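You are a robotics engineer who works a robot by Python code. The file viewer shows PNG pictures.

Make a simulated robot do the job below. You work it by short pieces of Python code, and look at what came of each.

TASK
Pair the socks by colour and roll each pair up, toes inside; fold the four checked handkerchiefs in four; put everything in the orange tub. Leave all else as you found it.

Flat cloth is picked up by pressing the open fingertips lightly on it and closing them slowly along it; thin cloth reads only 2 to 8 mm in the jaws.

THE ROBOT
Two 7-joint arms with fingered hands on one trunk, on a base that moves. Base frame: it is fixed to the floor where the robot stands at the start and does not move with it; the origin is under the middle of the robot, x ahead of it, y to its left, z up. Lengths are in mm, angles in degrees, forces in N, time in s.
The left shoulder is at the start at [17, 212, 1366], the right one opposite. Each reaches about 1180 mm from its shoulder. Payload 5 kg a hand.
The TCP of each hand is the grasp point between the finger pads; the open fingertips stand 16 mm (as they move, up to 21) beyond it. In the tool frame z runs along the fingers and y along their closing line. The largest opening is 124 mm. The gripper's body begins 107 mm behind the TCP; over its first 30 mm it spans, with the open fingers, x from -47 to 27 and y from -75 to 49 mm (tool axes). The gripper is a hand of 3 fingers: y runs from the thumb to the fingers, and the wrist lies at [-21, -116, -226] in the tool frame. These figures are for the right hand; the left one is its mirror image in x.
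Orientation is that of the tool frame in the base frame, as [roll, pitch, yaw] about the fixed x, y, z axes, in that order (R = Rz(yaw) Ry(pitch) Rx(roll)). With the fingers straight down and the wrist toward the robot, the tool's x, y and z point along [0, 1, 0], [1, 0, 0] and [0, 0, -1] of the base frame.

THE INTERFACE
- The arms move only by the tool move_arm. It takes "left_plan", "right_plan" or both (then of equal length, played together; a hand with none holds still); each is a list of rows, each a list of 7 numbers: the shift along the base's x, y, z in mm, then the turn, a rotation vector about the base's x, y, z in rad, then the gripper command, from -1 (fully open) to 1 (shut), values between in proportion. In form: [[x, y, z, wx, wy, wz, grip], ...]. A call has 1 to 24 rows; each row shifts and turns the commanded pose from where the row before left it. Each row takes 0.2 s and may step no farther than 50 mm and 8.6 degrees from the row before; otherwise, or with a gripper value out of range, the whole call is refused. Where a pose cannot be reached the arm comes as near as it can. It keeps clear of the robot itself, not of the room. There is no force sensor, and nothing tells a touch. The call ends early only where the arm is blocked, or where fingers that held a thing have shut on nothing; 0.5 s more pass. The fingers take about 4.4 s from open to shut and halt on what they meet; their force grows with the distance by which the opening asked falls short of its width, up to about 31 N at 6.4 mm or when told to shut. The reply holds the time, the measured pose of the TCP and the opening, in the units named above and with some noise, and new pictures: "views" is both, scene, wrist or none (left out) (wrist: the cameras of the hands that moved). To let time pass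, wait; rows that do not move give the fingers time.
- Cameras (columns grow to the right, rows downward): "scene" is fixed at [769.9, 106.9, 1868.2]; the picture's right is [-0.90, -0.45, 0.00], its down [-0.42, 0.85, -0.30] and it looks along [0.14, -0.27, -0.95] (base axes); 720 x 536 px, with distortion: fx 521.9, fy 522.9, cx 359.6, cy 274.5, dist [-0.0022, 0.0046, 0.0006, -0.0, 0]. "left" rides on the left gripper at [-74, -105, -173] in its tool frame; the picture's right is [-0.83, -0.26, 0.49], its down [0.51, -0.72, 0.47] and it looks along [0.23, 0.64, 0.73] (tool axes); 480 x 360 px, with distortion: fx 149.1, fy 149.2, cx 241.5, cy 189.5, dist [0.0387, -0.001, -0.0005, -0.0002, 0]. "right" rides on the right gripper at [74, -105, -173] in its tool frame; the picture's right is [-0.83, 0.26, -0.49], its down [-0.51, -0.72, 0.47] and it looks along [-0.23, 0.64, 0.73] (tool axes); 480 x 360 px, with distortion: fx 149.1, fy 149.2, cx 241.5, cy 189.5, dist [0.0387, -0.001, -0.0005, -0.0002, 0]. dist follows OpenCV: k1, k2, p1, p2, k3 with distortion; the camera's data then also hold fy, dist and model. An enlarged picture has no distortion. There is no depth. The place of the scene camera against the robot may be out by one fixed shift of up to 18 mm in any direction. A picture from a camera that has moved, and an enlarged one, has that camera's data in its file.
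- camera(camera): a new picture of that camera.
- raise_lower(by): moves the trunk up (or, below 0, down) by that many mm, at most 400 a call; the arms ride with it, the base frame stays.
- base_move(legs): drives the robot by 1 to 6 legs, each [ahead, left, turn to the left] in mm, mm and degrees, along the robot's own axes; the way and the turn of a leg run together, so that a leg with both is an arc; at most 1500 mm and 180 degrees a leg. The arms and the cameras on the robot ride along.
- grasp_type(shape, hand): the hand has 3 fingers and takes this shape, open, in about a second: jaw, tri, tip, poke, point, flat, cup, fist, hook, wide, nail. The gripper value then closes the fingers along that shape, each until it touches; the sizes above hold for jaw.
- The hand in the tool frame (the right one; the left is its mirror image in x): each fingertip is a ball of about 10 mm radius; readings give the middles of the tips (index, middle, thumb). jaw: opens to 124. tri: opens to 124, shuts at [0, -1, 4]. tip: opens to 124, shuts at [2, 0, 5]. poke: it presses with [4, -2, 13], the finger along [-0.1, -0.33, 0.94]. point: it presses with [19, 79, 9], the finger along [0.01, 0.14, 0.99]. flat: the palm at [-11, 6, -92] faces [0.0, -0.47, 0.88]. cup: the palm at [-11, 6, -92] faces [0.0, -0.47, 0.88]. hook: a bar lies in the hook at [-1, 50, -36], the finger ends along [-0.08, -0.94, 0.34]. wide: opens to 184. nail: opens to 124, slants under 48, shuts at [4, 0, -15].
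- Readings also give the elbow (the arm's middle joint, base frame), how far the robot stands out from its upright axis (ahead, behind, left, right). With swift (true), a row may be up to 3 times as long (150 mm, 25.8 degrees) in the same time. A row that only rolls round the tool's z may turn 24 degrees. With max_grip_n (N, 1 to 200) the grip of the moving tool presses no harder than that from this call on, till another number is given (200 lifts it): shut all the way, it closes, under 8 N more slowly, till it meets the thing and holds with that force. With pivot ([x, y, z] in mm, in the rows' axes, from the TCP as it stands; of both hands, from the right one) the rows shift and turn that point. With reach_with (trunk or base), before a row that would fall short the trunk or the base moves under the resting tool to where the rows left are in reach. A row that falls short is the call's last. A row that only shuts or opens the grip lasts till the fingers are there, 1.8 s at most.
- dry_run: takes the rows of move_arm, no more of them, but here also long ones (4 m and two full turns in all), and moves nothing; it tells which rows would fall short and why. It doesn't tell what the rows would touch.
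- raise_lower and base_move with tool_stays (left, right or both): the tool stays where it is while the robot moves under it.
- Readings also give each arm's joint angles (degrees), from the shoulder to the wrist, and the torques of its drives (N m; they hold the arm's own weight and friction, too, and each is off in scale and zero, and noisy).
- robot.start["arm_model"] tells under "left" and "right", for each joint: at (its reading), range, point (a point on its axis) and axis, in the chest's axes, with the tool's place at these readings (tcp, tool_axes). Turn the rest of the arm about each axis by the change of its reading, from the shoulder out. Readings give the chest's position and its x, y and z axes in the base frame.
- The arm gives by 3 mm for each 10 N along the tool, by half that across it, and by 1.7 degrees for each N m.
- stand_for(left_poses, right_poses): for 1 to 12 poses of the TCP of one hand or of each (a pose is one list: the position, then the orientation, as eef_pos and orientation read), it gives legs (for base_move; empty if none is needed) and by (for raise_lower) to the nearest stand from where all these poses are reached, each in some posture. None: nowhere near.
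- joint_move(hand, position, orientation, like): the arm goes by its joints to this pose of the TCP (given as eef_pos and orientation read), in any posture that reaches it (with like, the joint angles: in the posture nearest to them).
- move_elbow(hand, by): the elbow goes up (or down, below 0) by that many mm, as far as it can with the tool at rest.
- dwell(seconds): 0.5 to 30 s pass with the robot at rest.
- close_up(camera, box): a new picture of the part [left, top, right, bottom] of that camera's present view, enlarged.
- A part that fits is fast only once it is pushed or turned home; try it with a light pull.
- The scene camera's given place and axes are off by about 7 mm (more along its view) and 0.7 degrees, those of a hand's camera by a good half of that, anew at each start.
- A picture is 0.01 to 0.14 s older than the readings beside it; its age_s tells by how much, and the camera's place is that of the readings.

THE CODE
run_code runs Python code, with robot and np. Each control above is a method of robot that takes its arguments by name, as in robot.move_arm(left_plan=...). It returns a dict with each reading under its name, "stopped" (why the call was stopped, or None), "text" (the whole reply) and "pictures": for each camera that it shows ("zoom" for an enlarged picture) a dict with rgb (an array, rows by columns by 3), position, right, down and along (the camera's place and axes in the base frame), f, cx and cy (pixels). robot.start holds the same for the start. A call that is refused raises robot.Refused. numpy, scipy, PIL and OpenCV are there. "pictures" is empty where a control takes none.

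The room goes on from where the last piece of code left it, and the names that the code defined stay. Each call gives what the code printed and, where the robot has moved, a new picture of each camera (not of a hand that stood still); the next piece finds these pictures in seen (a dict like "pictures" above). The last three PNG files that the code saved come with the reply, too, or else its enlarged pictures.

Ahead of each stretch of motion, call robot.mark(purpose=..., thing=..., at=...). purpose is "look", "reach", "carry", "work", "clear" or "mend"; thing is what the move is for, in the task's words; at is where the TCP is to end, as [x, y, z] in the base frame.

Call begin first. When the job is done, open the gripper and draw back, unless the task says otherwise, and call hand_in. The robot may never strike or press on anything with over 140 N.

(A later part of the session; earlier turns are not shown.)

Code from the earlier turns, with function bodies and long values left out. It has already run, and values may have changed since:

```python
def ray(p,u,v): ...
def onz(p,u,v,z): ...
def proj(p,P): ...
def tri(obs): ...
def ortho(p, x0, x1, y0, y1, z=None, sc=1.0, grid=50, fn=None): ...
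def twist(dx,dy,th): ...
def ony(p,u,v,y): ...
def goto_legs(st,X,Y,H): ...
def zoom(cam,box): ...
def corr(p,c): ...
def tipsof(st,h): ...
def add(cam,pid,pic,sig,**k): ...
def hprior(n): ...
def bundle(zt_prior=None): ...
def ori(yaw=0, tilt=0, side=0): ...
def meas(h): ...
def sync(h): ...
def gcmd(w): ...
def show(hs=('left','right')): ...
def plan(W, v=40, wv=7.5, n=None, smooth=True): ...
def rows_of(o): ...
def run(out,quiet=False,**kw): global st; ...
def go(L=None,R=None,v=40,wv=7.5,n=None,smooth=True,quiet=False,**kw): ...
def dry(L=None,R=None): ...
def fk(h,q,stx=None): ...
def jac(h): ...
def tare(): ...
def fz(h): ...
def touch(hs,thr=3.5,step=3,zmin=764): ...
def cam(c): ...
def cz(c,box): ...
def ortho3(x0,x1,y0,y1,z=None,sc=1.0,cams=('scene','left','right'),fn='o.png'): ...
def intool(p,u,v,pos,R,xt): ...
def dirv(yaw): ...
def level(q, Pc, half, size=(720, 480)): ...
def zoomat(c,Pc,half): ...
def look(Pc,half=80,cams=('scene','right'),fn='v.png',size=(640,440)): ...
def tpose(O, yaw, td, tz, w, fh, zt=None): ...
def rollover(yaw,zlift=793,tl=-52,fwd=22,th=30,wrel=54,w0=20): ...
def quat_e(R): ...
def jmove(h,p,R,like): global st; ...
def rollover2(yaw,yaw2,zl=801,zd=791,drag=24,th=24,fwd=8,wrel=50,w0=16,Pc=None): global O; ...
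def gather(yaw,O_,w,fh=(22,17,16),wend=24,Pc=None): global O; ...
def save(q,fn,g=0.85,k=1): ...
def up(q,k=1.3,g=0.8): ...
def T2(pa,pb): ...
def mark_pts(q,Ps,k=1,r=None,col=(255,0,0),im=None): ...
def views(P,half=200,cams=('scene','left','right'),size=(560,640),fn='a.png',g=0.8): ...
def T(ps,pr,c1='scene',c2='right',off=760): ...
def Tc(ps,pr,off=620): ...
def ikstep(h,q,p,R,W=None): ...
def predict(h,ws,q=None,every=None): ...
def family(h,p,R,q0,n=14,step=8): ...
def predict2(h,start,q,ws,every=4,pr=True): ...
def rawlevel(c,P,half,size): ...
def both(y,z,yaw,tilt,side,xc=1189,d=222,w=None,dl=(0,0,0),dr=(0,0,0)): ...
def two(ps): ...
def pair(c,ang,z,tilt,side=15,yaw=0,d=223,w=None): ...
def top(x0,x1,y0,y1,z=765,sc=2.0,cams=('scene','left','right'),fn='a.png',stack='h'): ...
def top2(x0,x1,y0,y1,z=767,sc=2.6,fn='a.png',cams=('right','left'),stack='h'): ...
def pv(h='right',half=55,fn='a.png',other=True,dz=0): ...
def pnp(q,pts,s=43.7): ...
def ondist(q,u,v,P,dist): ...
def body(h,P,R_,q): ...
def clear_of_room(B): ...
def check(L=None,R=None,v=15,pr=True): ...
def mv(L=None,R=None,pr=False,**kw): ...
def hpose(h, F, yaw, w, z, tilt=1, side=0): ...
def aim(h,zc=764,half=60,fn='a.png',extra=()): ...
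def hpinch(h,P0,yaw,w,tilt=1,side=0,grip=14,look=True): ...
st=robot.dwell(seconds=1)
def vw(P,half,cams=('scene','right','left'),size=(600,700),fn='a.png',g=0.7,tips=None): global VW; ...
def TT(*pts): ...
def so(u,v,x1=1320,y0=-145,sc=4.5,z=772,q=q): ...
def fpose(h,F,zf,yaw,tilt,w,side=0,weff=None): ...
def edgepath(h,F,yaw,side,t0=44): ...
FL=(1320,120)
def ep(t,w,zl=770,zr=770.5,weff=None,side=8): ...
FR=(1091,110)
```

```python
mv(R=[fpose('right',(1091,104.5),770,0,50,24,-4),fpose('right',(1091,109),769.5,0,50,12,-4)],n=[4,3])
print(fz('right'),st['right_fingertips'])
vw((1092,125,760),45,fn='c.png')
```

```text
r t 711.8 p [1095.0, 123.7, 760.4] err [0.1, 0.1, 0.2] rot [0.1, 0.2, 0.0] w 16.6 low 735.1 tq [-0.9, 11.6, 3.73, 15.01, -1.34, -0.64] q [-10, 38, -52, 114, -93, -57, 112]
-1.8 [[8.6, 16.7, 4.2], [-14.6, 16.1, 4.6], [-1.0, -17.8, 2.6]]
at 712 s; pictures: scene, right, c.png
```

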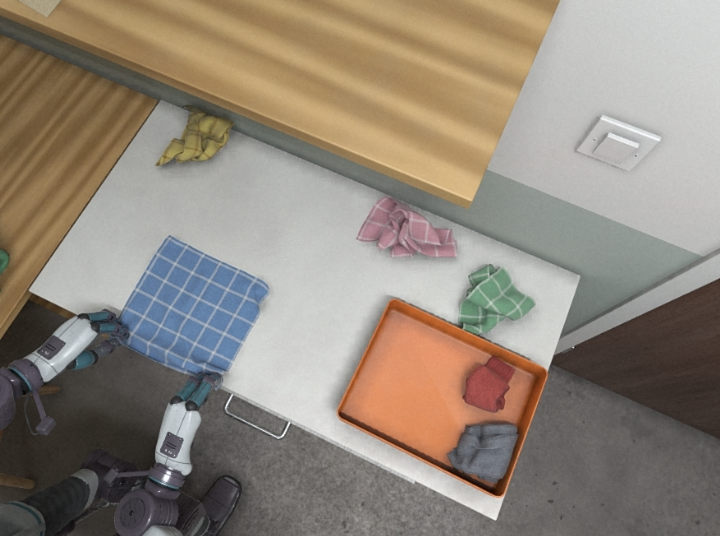

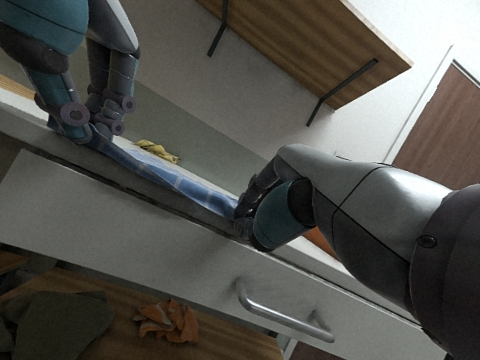

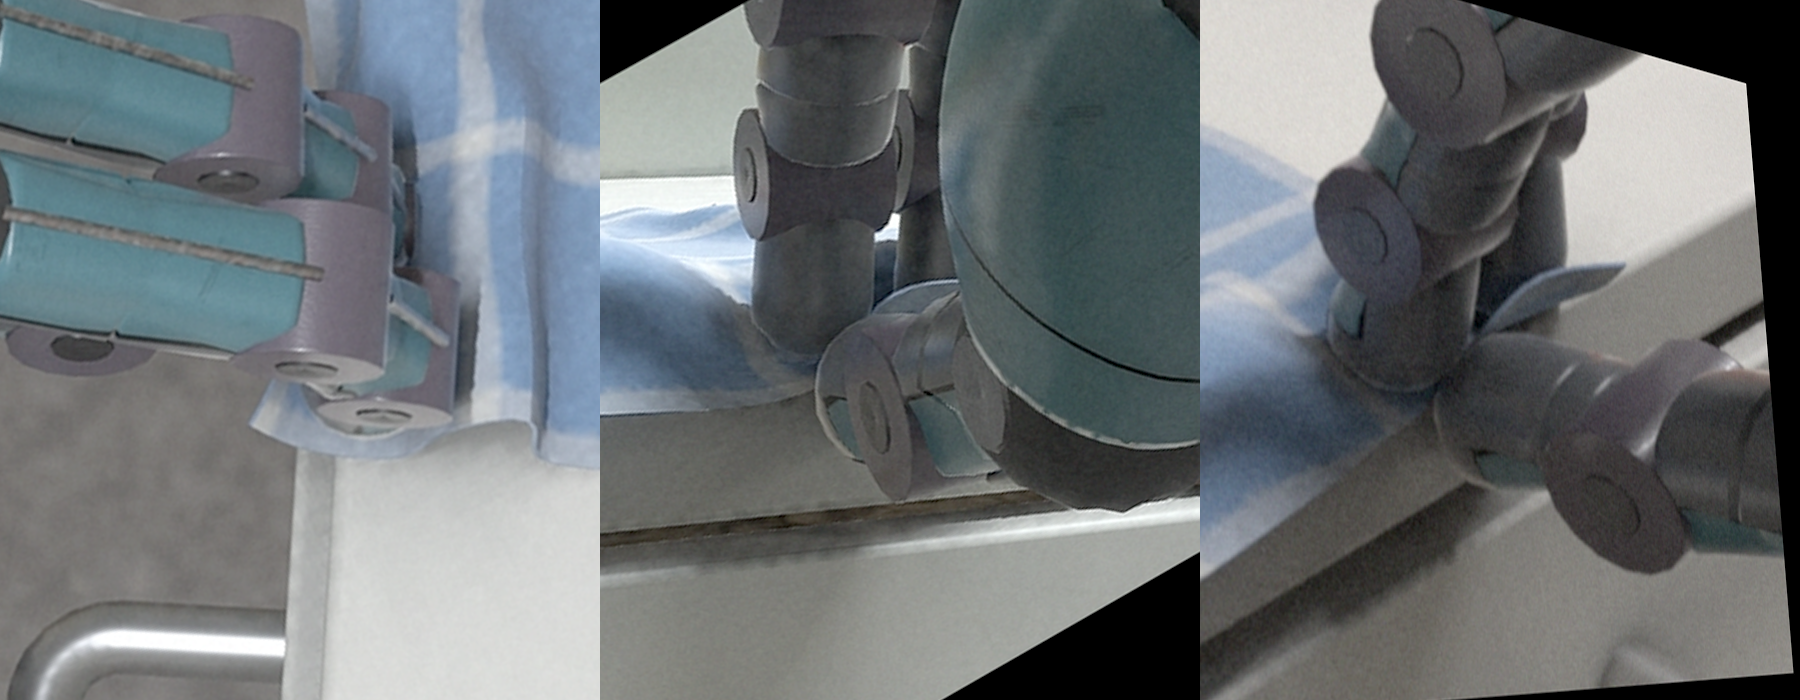

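```python
mv(R=[fpose('right',(1091,109),779,0,48,30,-4),fpose('right',(1091,93),781,0,46,40,-4),fpose('right',(1091,92),772,0,46,40,-4)],n=[3,3,2],quiet=True)
tare()
mv(R=[fpose('right',(1091,92),766.5,0,46,40,-4),fpose('right',(1091,108),766.5,0,48,38,-4)],n=[2,4])
print(fz('right'),st['right_fingertips'],tipsof(st,'right'))
vw((1092,120,760),45,fn='c.png')
```

```text
r t 715.8 p [1094.8, 132.3, 749.2] err [-0.1, 0.6, 1.1] rot [-0.0, 0.1, 0.1] w 38.0 low 715.0 tq [-2.69, 11.4, 2.34, 13.57, -0.54, -0.27] q [-11, 38, -52, 114, -92, -56, 112]
4.0 [[8.9, 28.5, 4.3], [-15.7, 30.8, 5.2], [-0.1, -29.5, 3.4]] [[1104.04940951  110.53457962  767.92604869]
 [1079.57966802  107.00021784  767.91984288]
 [1094.86913232  149.49930798  724.99258325]]
at 716 s; pictures: scene, right, c.png
```

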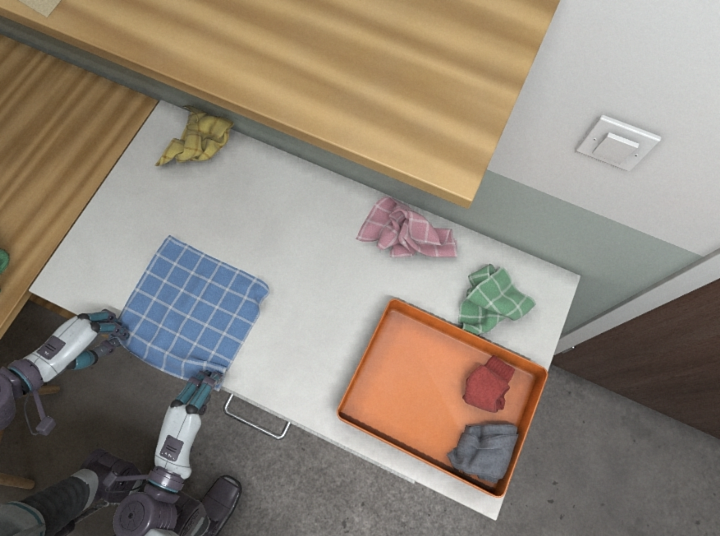

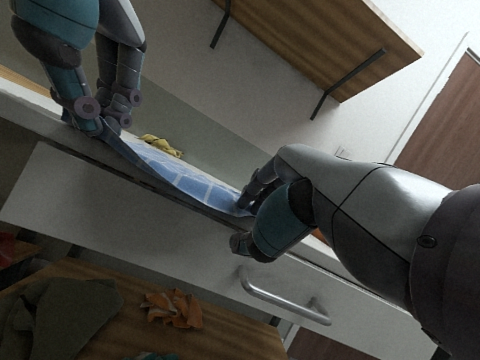

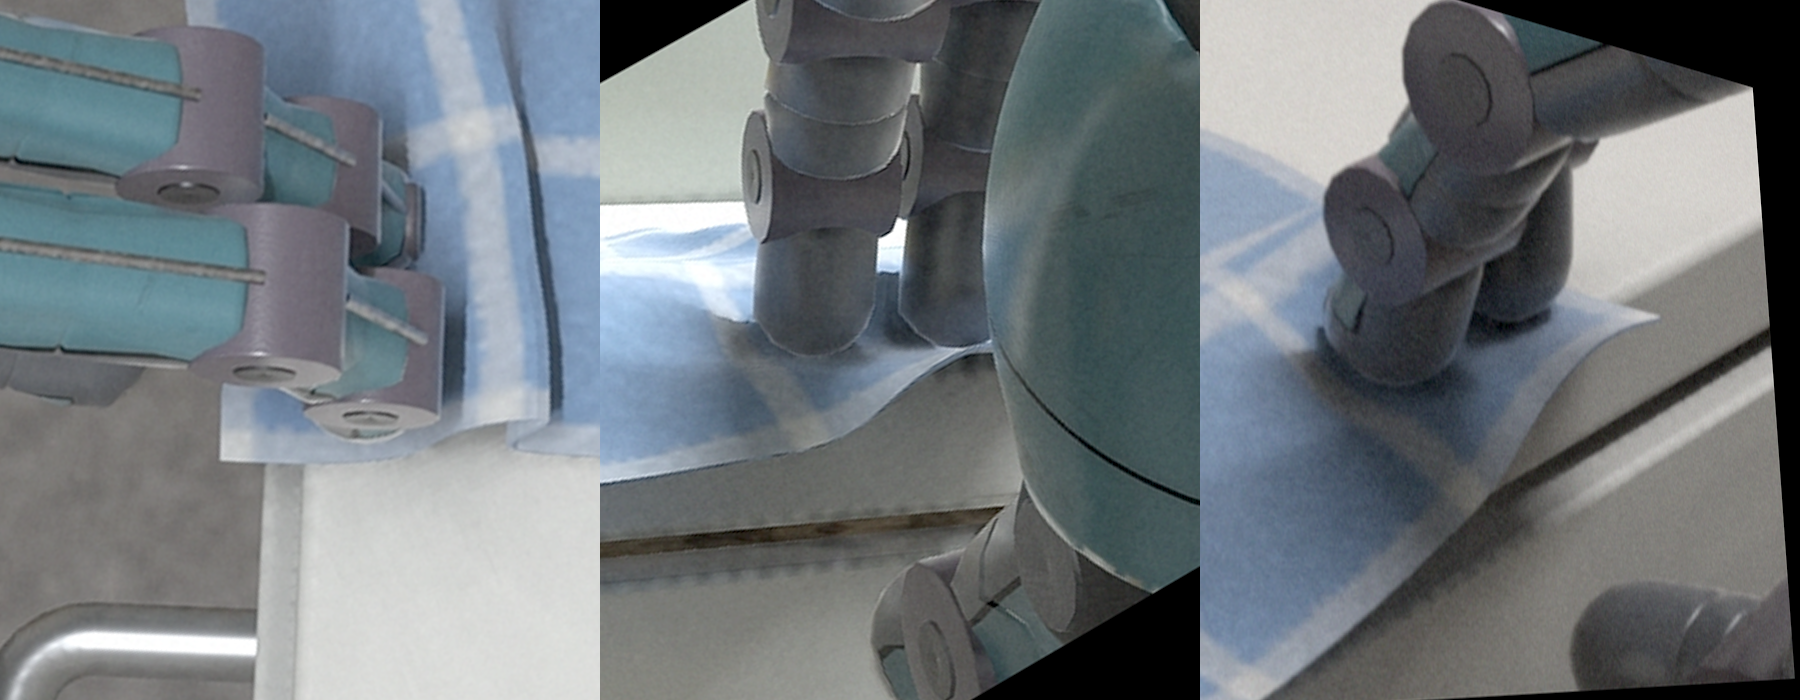

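```python
mv(R=[fpose('right',(1091,110),766.5,0,60,24,-4),fpose('right',(1091,111.5),766.5,0,59,12,-4)],n=[4,3],pr=True)
print(fz('right'),st['right_fingertips'],tipsof(st,'right'))
vw((1092,120,760),45,fn='c.png')
```

```text
r OK  end [-8, 37, -54, 107, -106, -63, 122] margin [55, 59, 93, 31, 57, 51, 48] j6 -64.0 -56.0 step 5.6 err 0.0 room 241
arms apart 115
r t 717.7 p [1095.0, 125.6, 756.2] err [0.1, 1.1, 1.1] rot [-0.2, -0.1, 0.1] w 16.0 low 730.5 tq [-2.43, 11.38, 3.07, 13.75, -0.79, -0.72] q [-8, 37, -54, 107, -106, -63, 122]
1.7 [[9.4, 16.3, 4.8], [-16.0, 17.4, 5.1], [-0.2, -16.4, 3.1]] [[1104.71317409  113.72167916  768.10166977]
 [1079.39861734  111.35229017  767.96306182]
 [1095.02573849  131.31960132  740.51894461]]
at 719 s; pictures: scene, right, c.png
```

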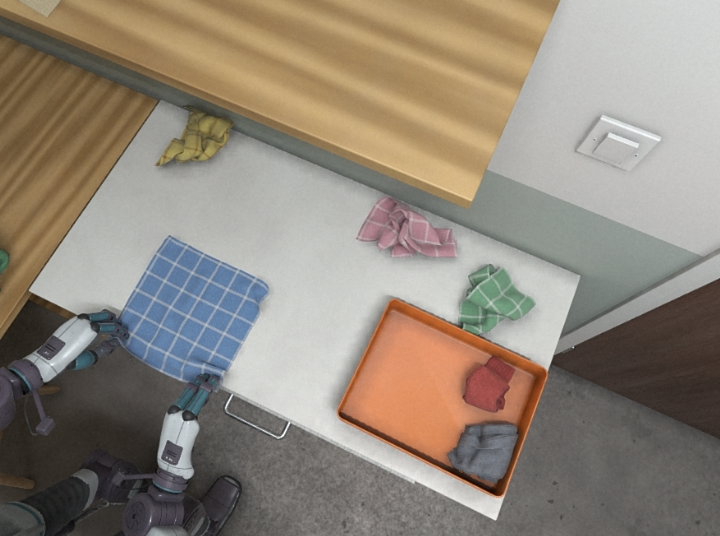

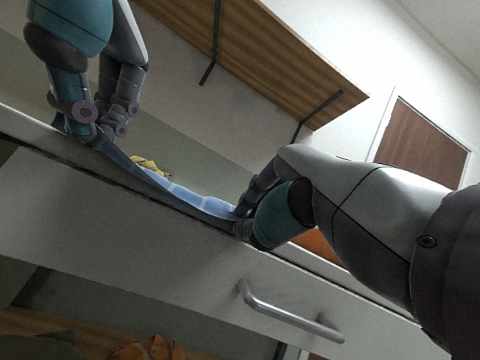

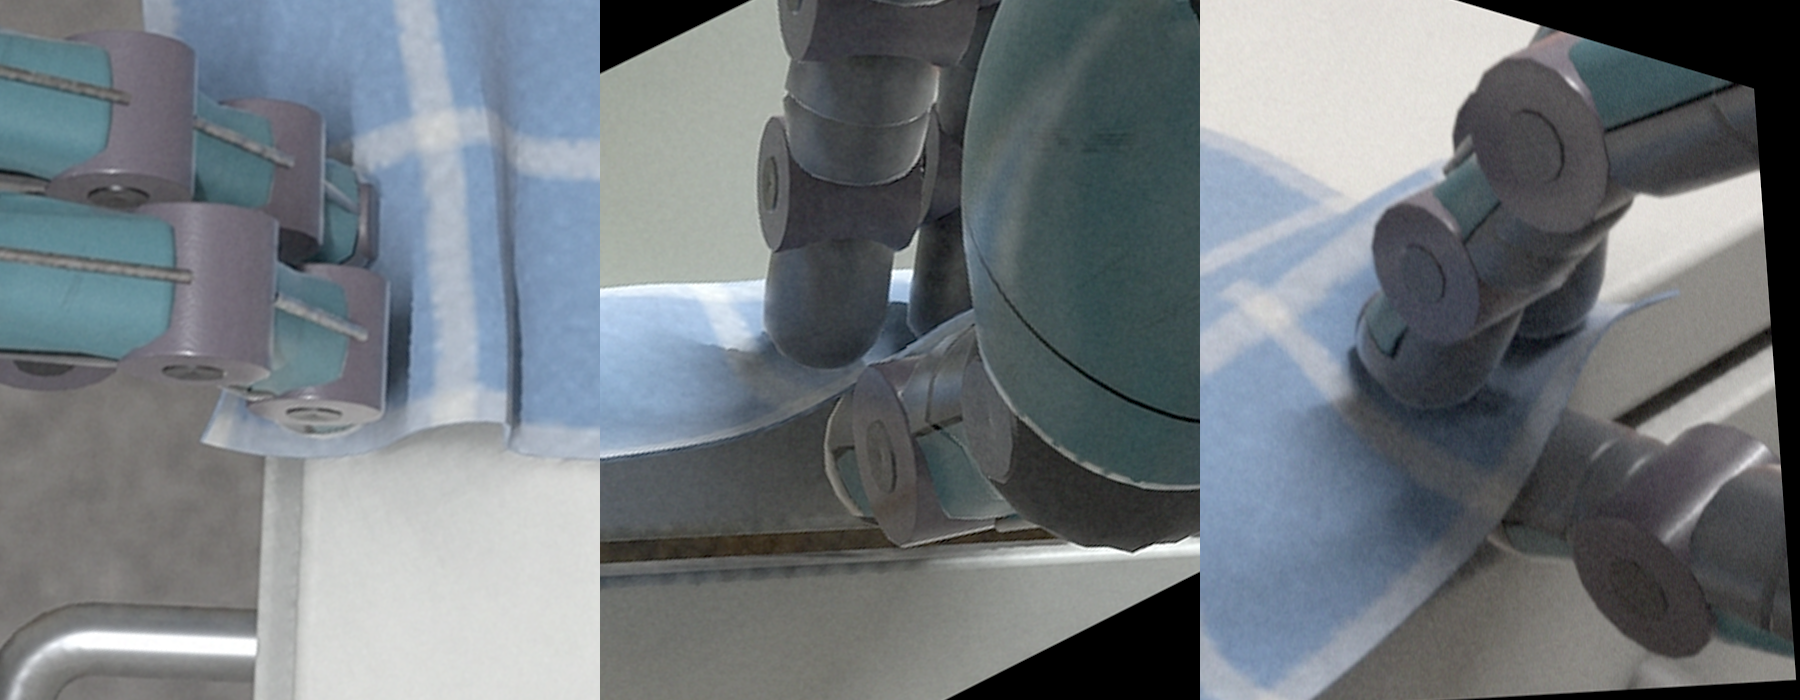

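```python
mv(R=[fpose('right',(1091,113),767,0,54,0,-4,weff=1),fpose('right',(1091,113),767.5,0,53,0,-4,weff=-1)],n=[3,3],max_grip_n=15)
robot.mark(purpose='work',thing='blue handkerchief',at=[1094,100,815])
mv(L=[((1315,126,785),ori(0,17,8),0),((1315,104,815),ori(0,10,10),0)],R=[((1094.7,120,780),ori(0,34,-6),0),((1094.5,96,815),ori(0,10,-10),0)],v=20)
vw((1315,104,812),45,fn='b.png')
vw((1094,96,812),45,fn='c.png')
top2(1040,1400,-160,160,z=763,sc=2.6,cams=('scene','right'))
```

```text
r t 720.1 p [1094.7, 124.0, 763.5] err [-0.2, 0.8, 0.8] rot [-0.2, 0.1, -0.0] w 4.9 low 747.2 tq [-2.88, 11.82, 3.23, 13.21, -0.4, -0.34] q [-10, 38, -52, 112, -98, -58, 116]
l t 722.2 p [1314.7, 101.5, 816.1] err [-0.3, -2.5, 1.1] rot [-0.1, 0.3, 0.5] w 2.9 low 802.5 tq [14.69, 14.77, 10.02, 10.78, -1.77, 0.06] q [33, 58, -81, 136, -18, -68, 96]
r t 722.2 p [1094.5, 96.5, 814.8] err [0.0, 0.5, -0.2] rot [-0.0, 0.0, 0.2] w 4.7 low 801.6 tq [7.77, 14.83, 7.94, 15.46, -0.75, 0.92] q [3, 46, -46, 135, -15, -64, 70]
at 723 s; pictures: scene, right, left, b.png, c.png, a.png
```

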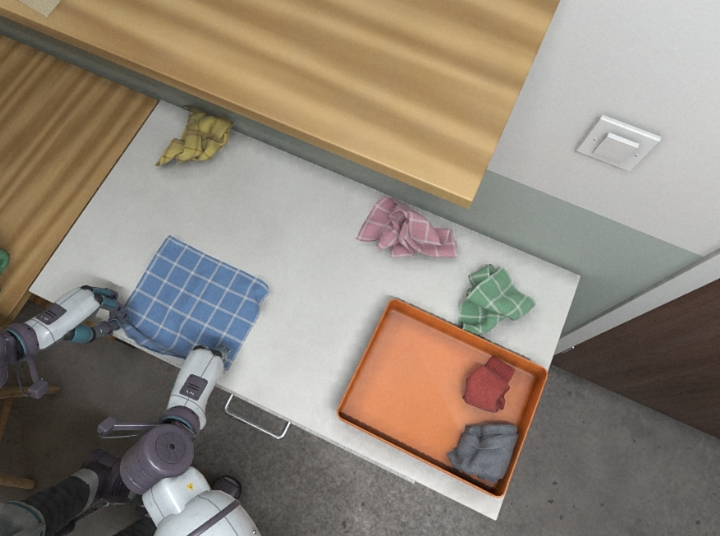

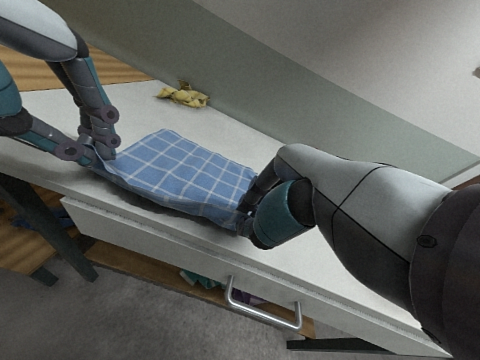

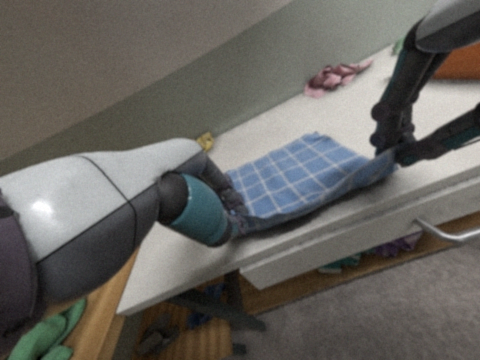

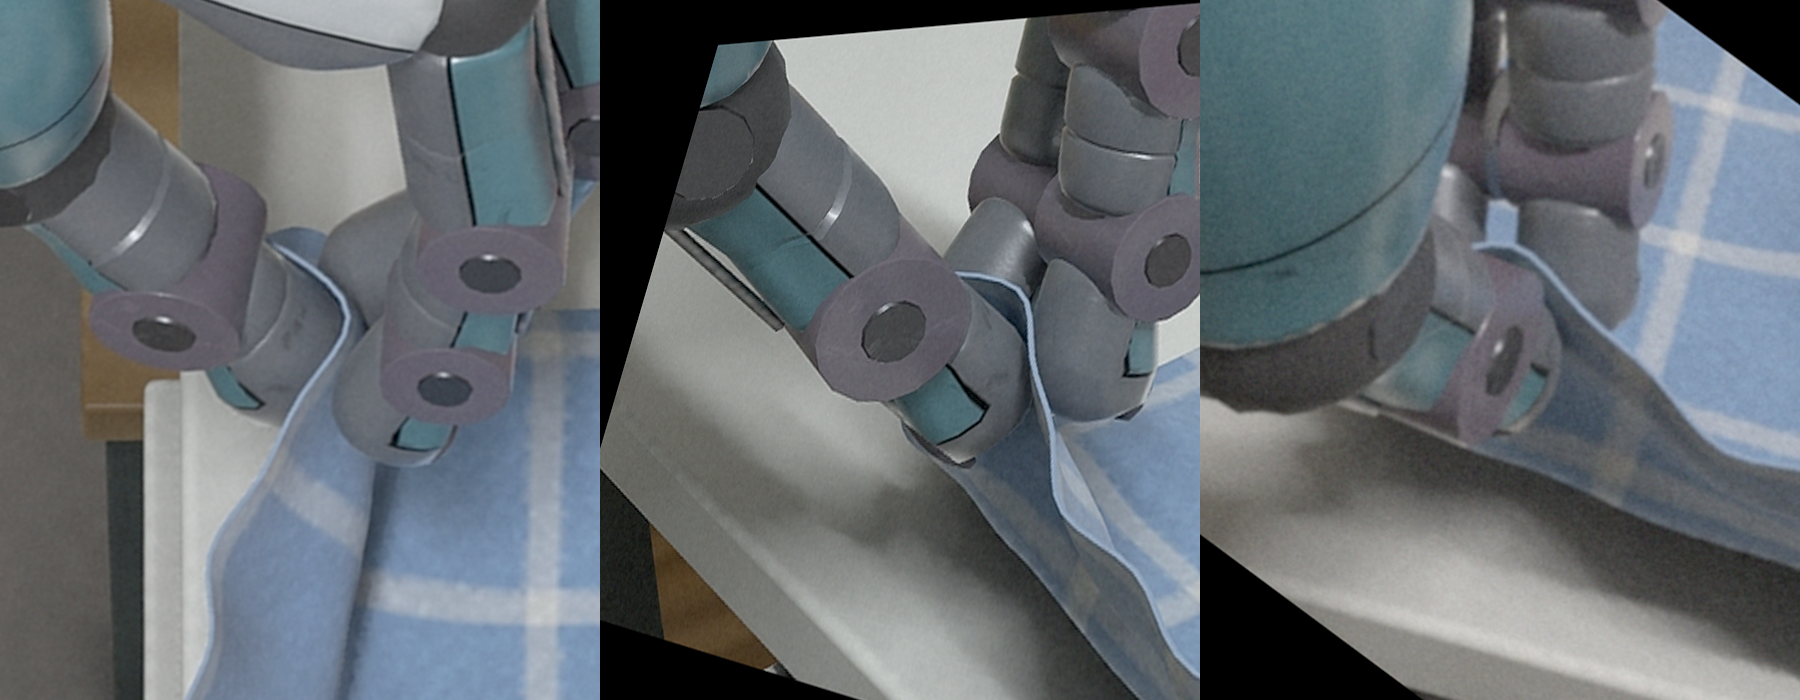

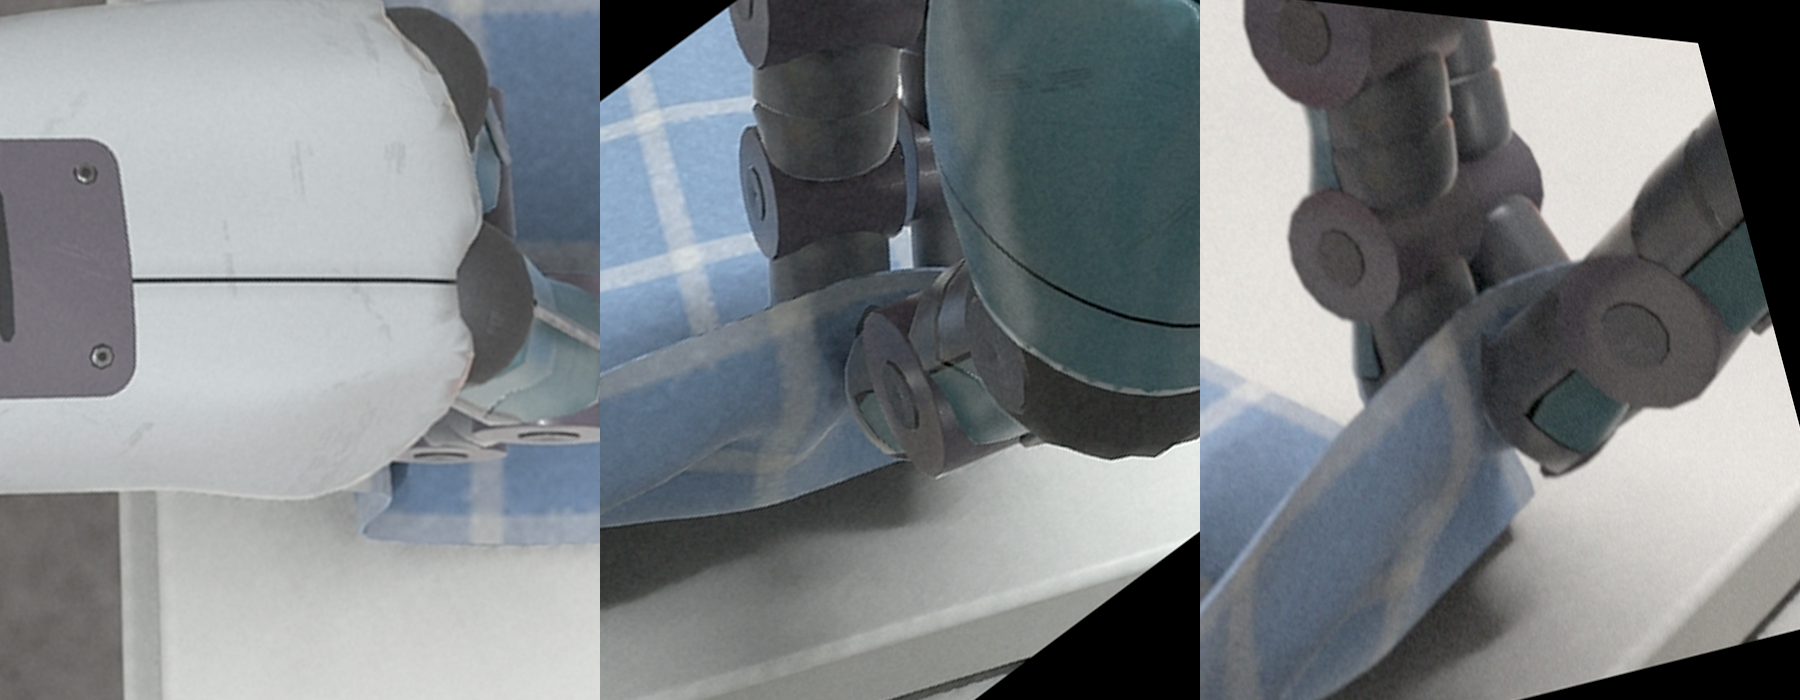

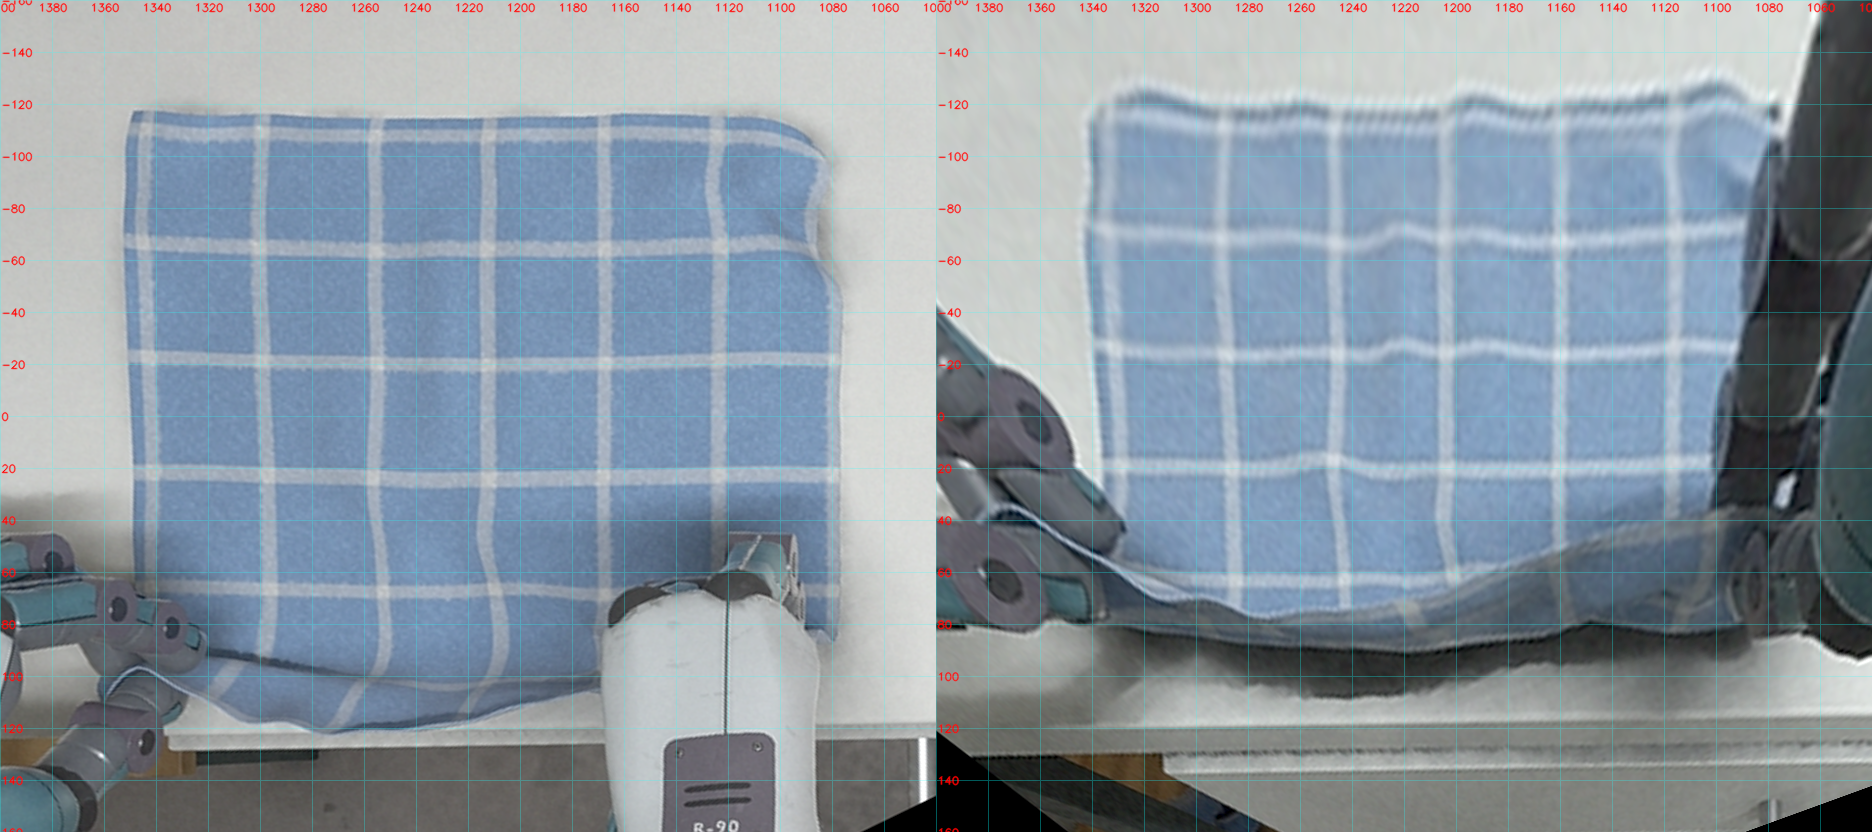

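```python
robot.mark(purpose='work',thing='blue handkerchief',at=[1096,-95,792])
def fp(y,z,t,s,xl=1318,xr=1094.5,dy=-8,w=0): return ((xl,y+1.5,z),ori(0,t,s),w),((xr,y+dy,z+1),ori(0,t,-s),w)
mv(**two([fp(62,838,6,12),fp(20,845,2,13),fp(-40,827,-14,11,1319,1096),fp(-84,792,-24,9,1319,1097)]),v=22,pr=True)
top2(1040,1400,-160,70,z=765,sc=2.6,cams=('right','left'))
top2(1040,1400,-160,70,z=765,sc=3.5,cams=('scene',),fn='b.png')
```

```text
l OK  end [60, 45, -78, 104, 50, -67, 65] margin [99, 68, 66, 8, 114, 47, 76] j6 -68.0 -63.0 step 6.5 err 0.0 room 76
r OK  end [37, 33, -46, 102, 38, -83, 50] margin [69, 56, 101, 9, 126, 32, 102] j6 -83.0 -64.0 step 5.0 err 0.0 room 77
arms apart 80 tcp dist 220..223 end 222
l t 726.1 p [1318.7, -85.4, 791.8] err [-0.3, -2.9, -0.2] rot [0.0, -0.0, 0.6] w 2.9 low 774.2 tq [31.67, 7.09, 17.52, 6.73, -0.66, 0.73] q [59, 45, -77, 103, 50, -67, 65]
r t 726.1 p [1096.5, -92.6, 792.2] err [-0.5, -0.6, -0.8] rot [-0.1, 0.2, 0.1] w 4.7 low 774.8 tq [28.8, 9.34, 13.22, 11.94, 0.02, 0.86] q [38, 33, -46, 102, 38, -83, 50]
at 726 s; pictures: scene, right, left, a.png, b.png
```

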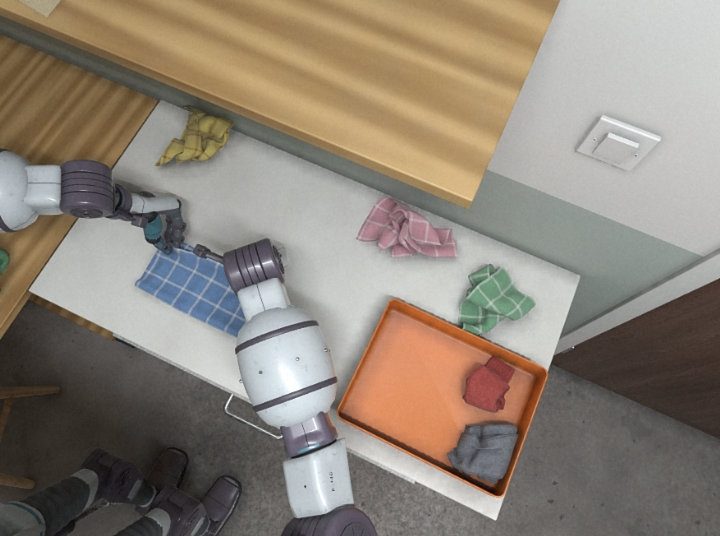

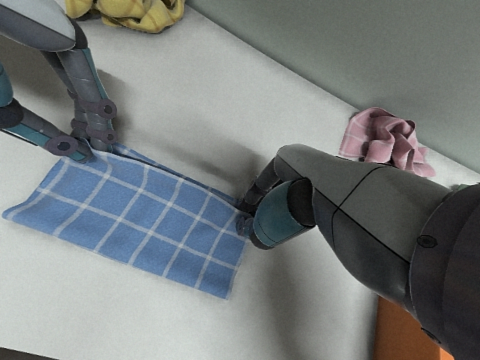

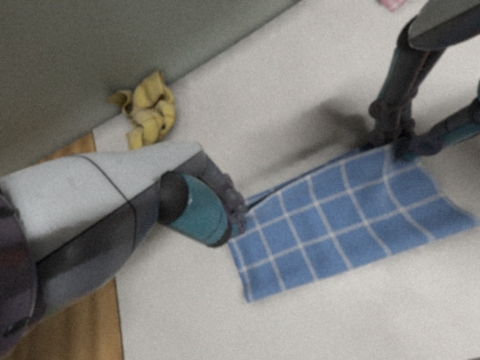

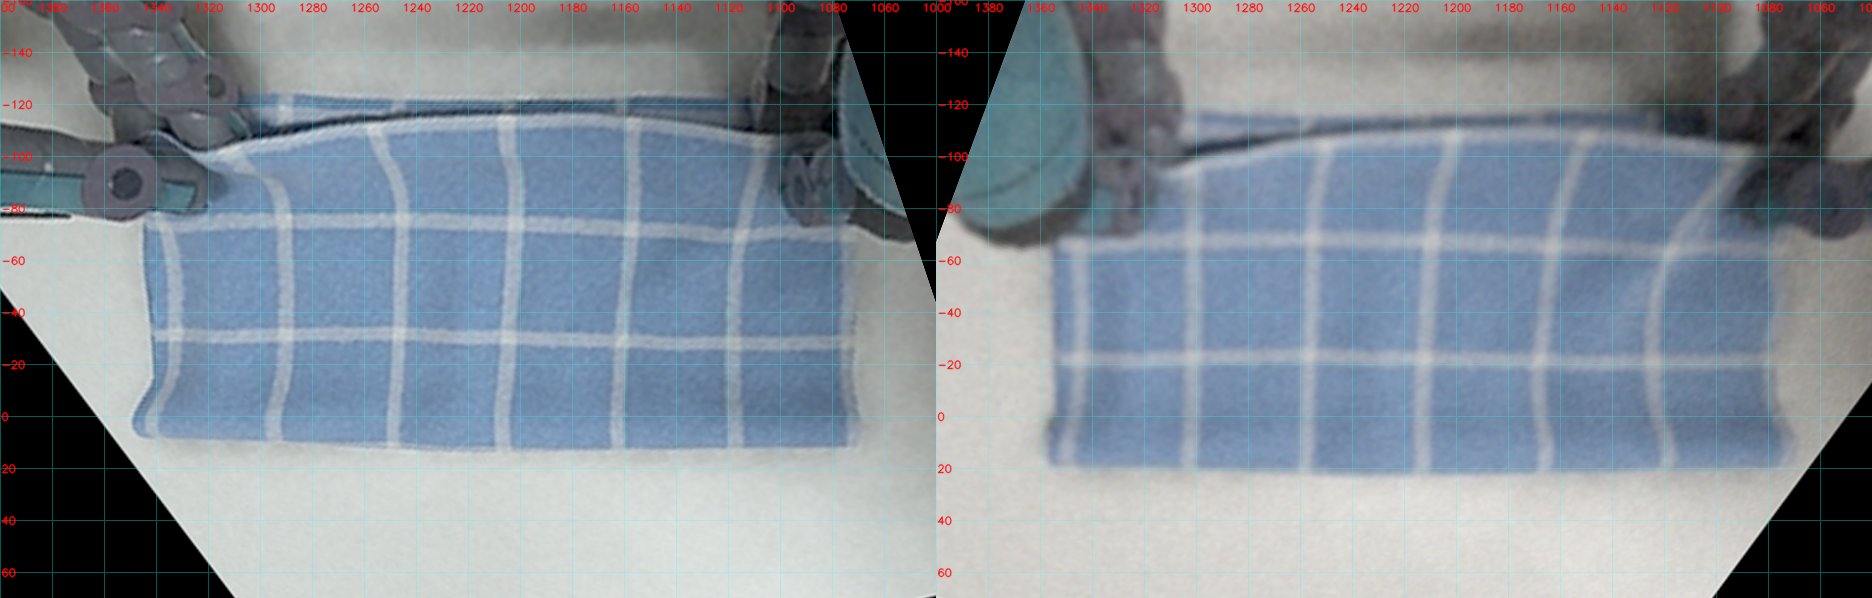

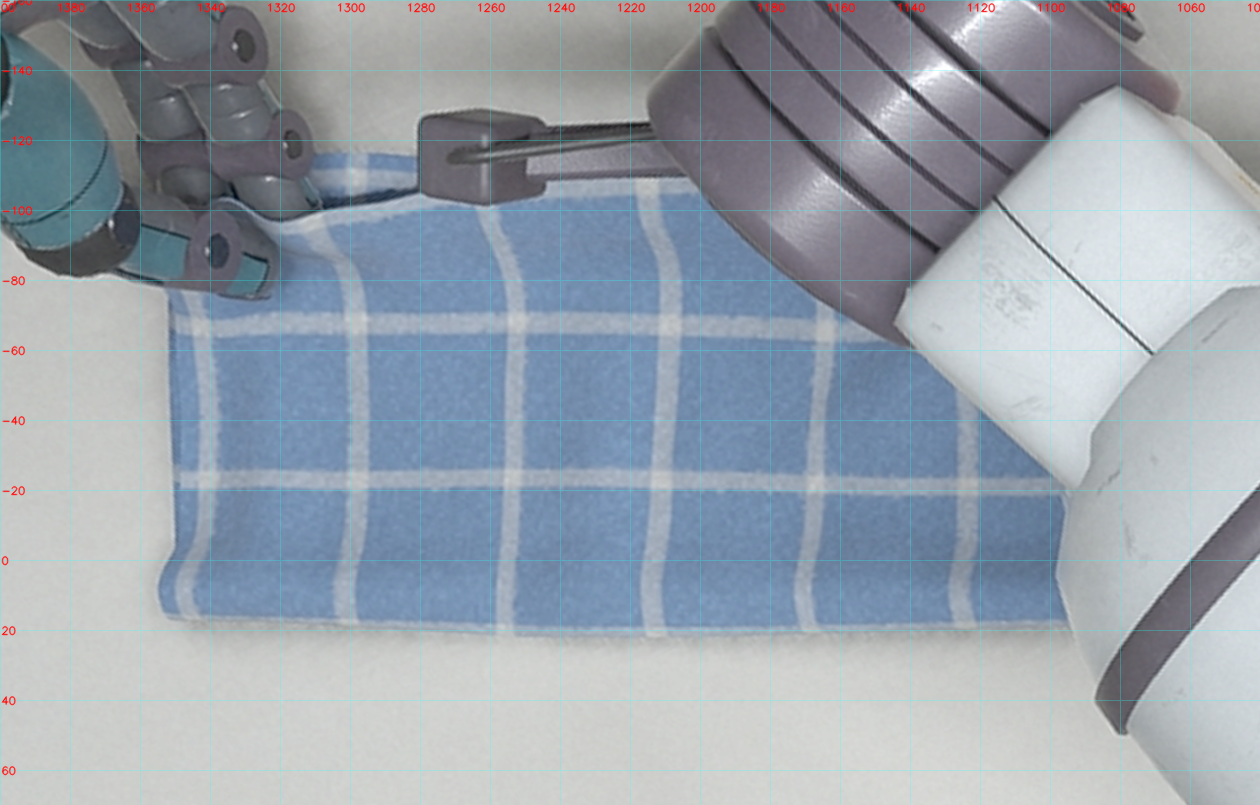

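```python
mv(L=[((1319,-84.5,790),None,0)],R=[((1097,-97,791),None,0)],n=[2],quiet=True)
robot.mark(purpose='clear',thing='blue handkerchief',at=[1097,-115,850])
mv(L=[((1319,-95,798),ori(0,-16,9),26),((1325,-104,850),ori(0,-2,9),36)],R=[((1097,-108,799),ori(0,-16,-9),26),((1095,-116,850),ori(0,-2,-9),36)],n=[5,4])
top2(1040,1400,-160,70,z=765,sc=2.6,cams=('right','left'))
top2(1040,1400,-160,70,z=765,sc=3.5,cams=('scene',),fn='b.png')
```

```text
l t 730.1 p [1325.1, -106.3, 850.4] err [0.1, -2.3, 0.4] rot [0.2, 0.1, 0.3] w 34.9 low 831.6 tq [29.39, 11.68, 16.86, 7.74, -1.17, 0.68] q [56, 51, -75, 116, 26, -63, 76]
r t 730.1 p [1094.0, -116.1, 849.2] err [-1.0, -0.1, -0.8] rot [0.2, -0.1, 0.1] w 33.7 low 831.5 tq [25.18, 11.78, 13.18, 12.69, -0.28, 1.17] q [33, 38, -45, 114, 21, -73, 55]
at 730 s; pictures: scene, right, left, a.png, b.png
```

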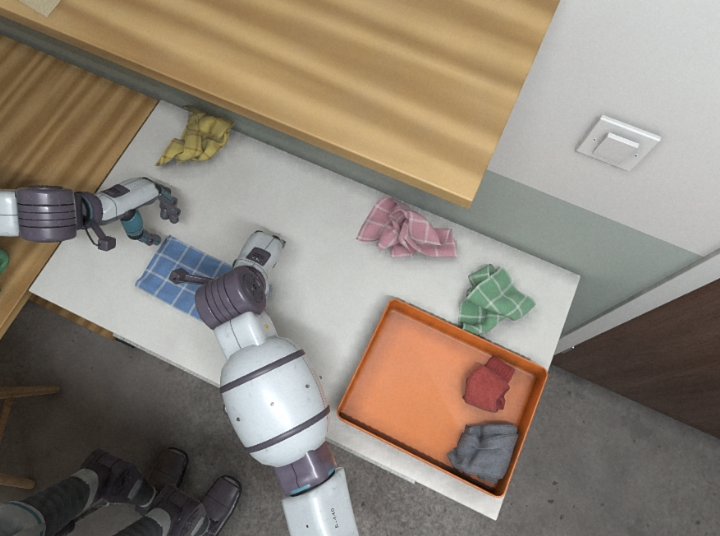

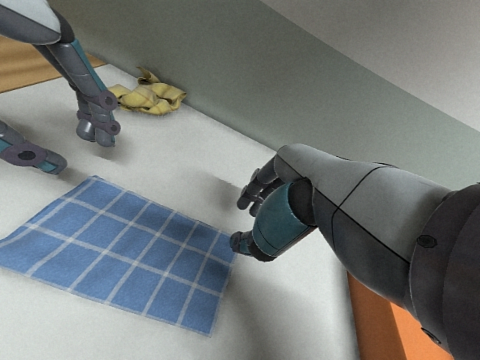

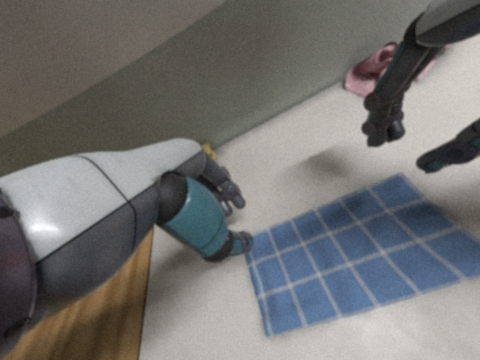

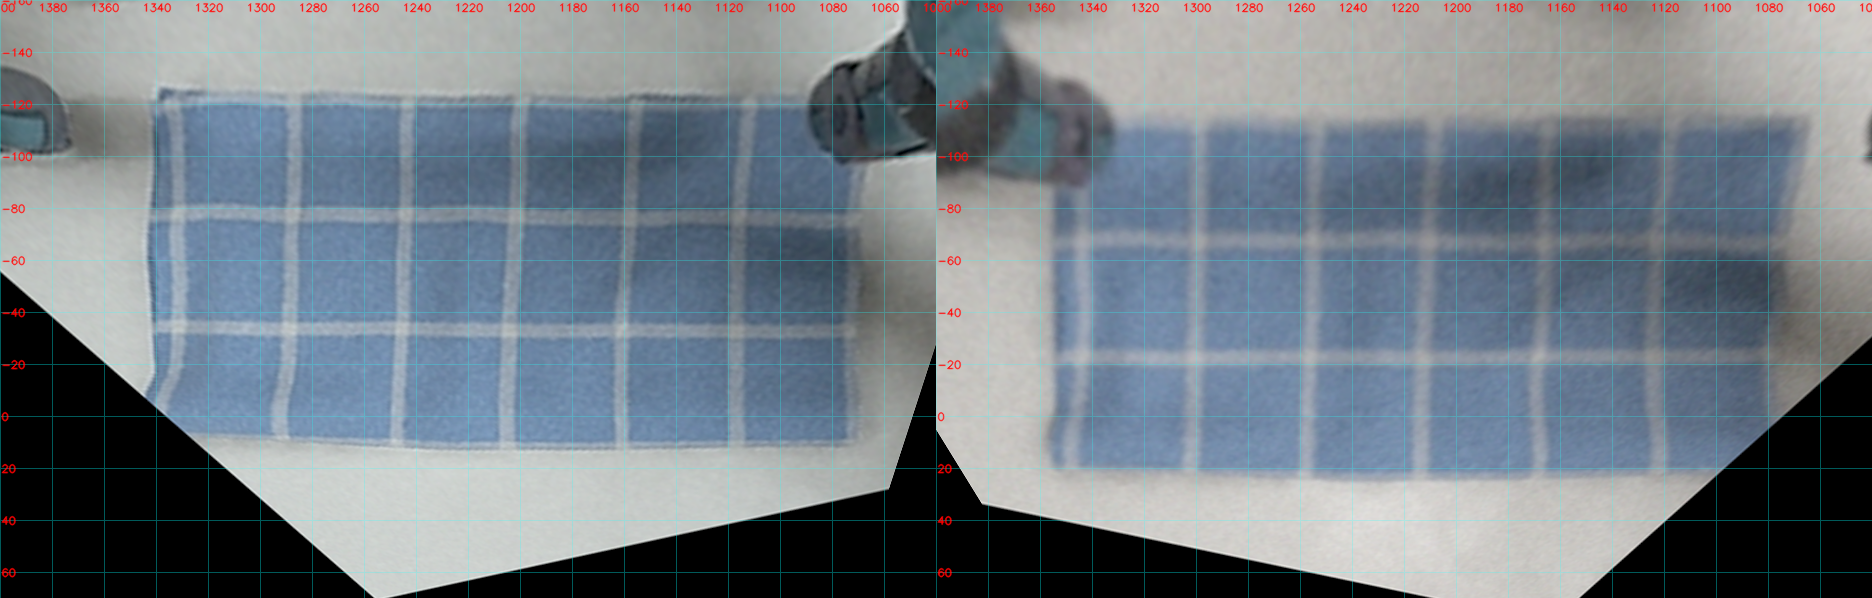

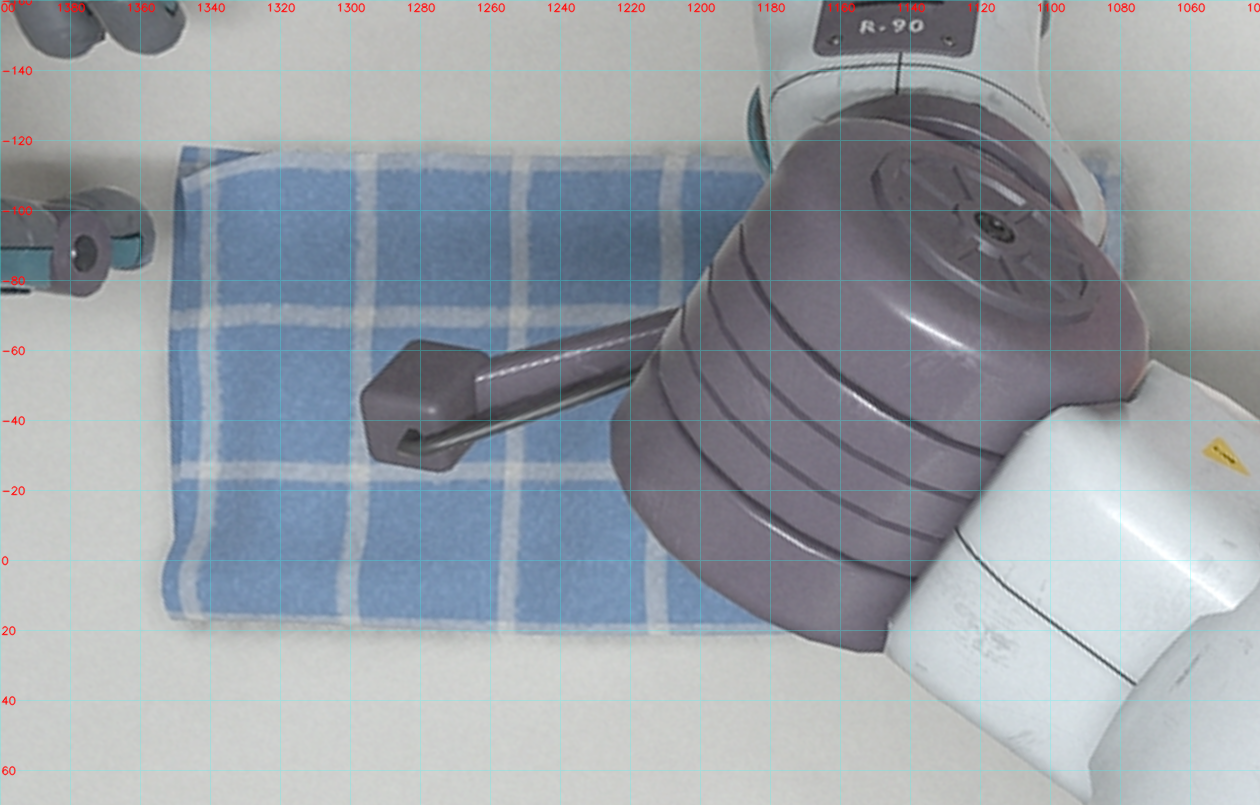

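```python
robot.mark(purpose='reach',thing='blue handkerchief',at=[1088,-57,778])
Ph=hpose('right',(1123,-57),89,50,800)
print(Ph[0])
mv(L=[((1450,-170,890),ori(-8,8,10),36)],R=[((1085,-85,850),ori(45,0,-5),50),Ph],pr=True)
vw((1090,-57,768),75,fn='c.png')
top2(1030,1230,-150,40,z=765,sc=3.1,cams=('scene','right','left'))
```

```text
[1087.9933737   -52.37962022  800.        ]
Traceback (most recent call last):
  File "code215", line 5, in <module>
    mv(L=[((1450,-170,890),ori(-8,8,10),36)],R=[((1085,-85,850),ori(45,0,-5),50),Ph],pr=True)
    ~~^^^^^^^^^^^^^^^^^^^^^^^^^^^^^^^^^^^^^^^^^^^^^^^^^^^^^^^^^^^^^^^^^^^^^^^^^^^^^^^^^^^^^^^
  File "code173", line 35, in mv
    assert check(L=L,R=R,pr=pr),'path not clear'
           ~~~~~^^^^^^^^^^^^^^^
  File "code173", line 17, in check
    W={h:w for h,w in (('left',L),('right',R)) if w}; o=plan(W,v,4); ok=True; BB={}
                                                        ~~~~^^^^^^^
  File "code11", line 38, in plan
    P=PchipInterpolator(T,Pk)(t) if smooth and m>1 else np.stack([np.interp(t,T,Pk[:,j]) for j in range(3)],1)
                                                                  ~~~~~~~~~^^^^^^^^^^^^^
ValueError: fp and xp are not of the same length.
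at 730 s; pictures: none, as the robot has not moved
```

```python
mv(L=[((1390,-140,875),ori(-4,4,10),36),((1450,-170,890),ori(-8,8,10),36)],R=[((1085,-85,850),ori(45,0,-5),50),Ph],pr=True)
vw((1090,-57,768),75,fn='c.png')
top2(1030,1230,-150,40,z=765,sc=3.1,cams=('scene','right','left'))
```

```text
l OK  end [59, 64, -75, 110, 32, -38, 61] margin [111, 74, 71, 28, 132, 52, 96] j6 -63.0 -38.0 step 1.1 err 0.0 room 159
r OK  end [48, 47, -62, 102, 83, -56, -51] margin [99, 60, 85, 29, 81, 42, 117] j6 -73.0 -52.0 step 5.1 err 0.0 room 103
arms apart 88 tcp dist 230..391 end 391
l t 733.2 p [1450.1, -172.0, 890.8] err [0.1, -2.0, 0.8] rot [0.3, 0.3, 0.5] w 35.3 low 874.8 tq [28.3, 14.92, 19.65, 4.78, -0.7, 1.06] q [59, 63, -74, 110, 33, -39, 61]
r t 733.2 p [1087.8, -52.7, 800.0] err [-0.2, -0.3, 0.0] rot [-0.1, 0.1, 0.1] w 47.9 low 785.1 tq [27.09, 14.78, 16.28, 9.29, 1.27, 0.68] q [47, 46, -62, 102, 82, -56, -51]
at 733 s; pictures: scene, right, left, c.png, a.png
```

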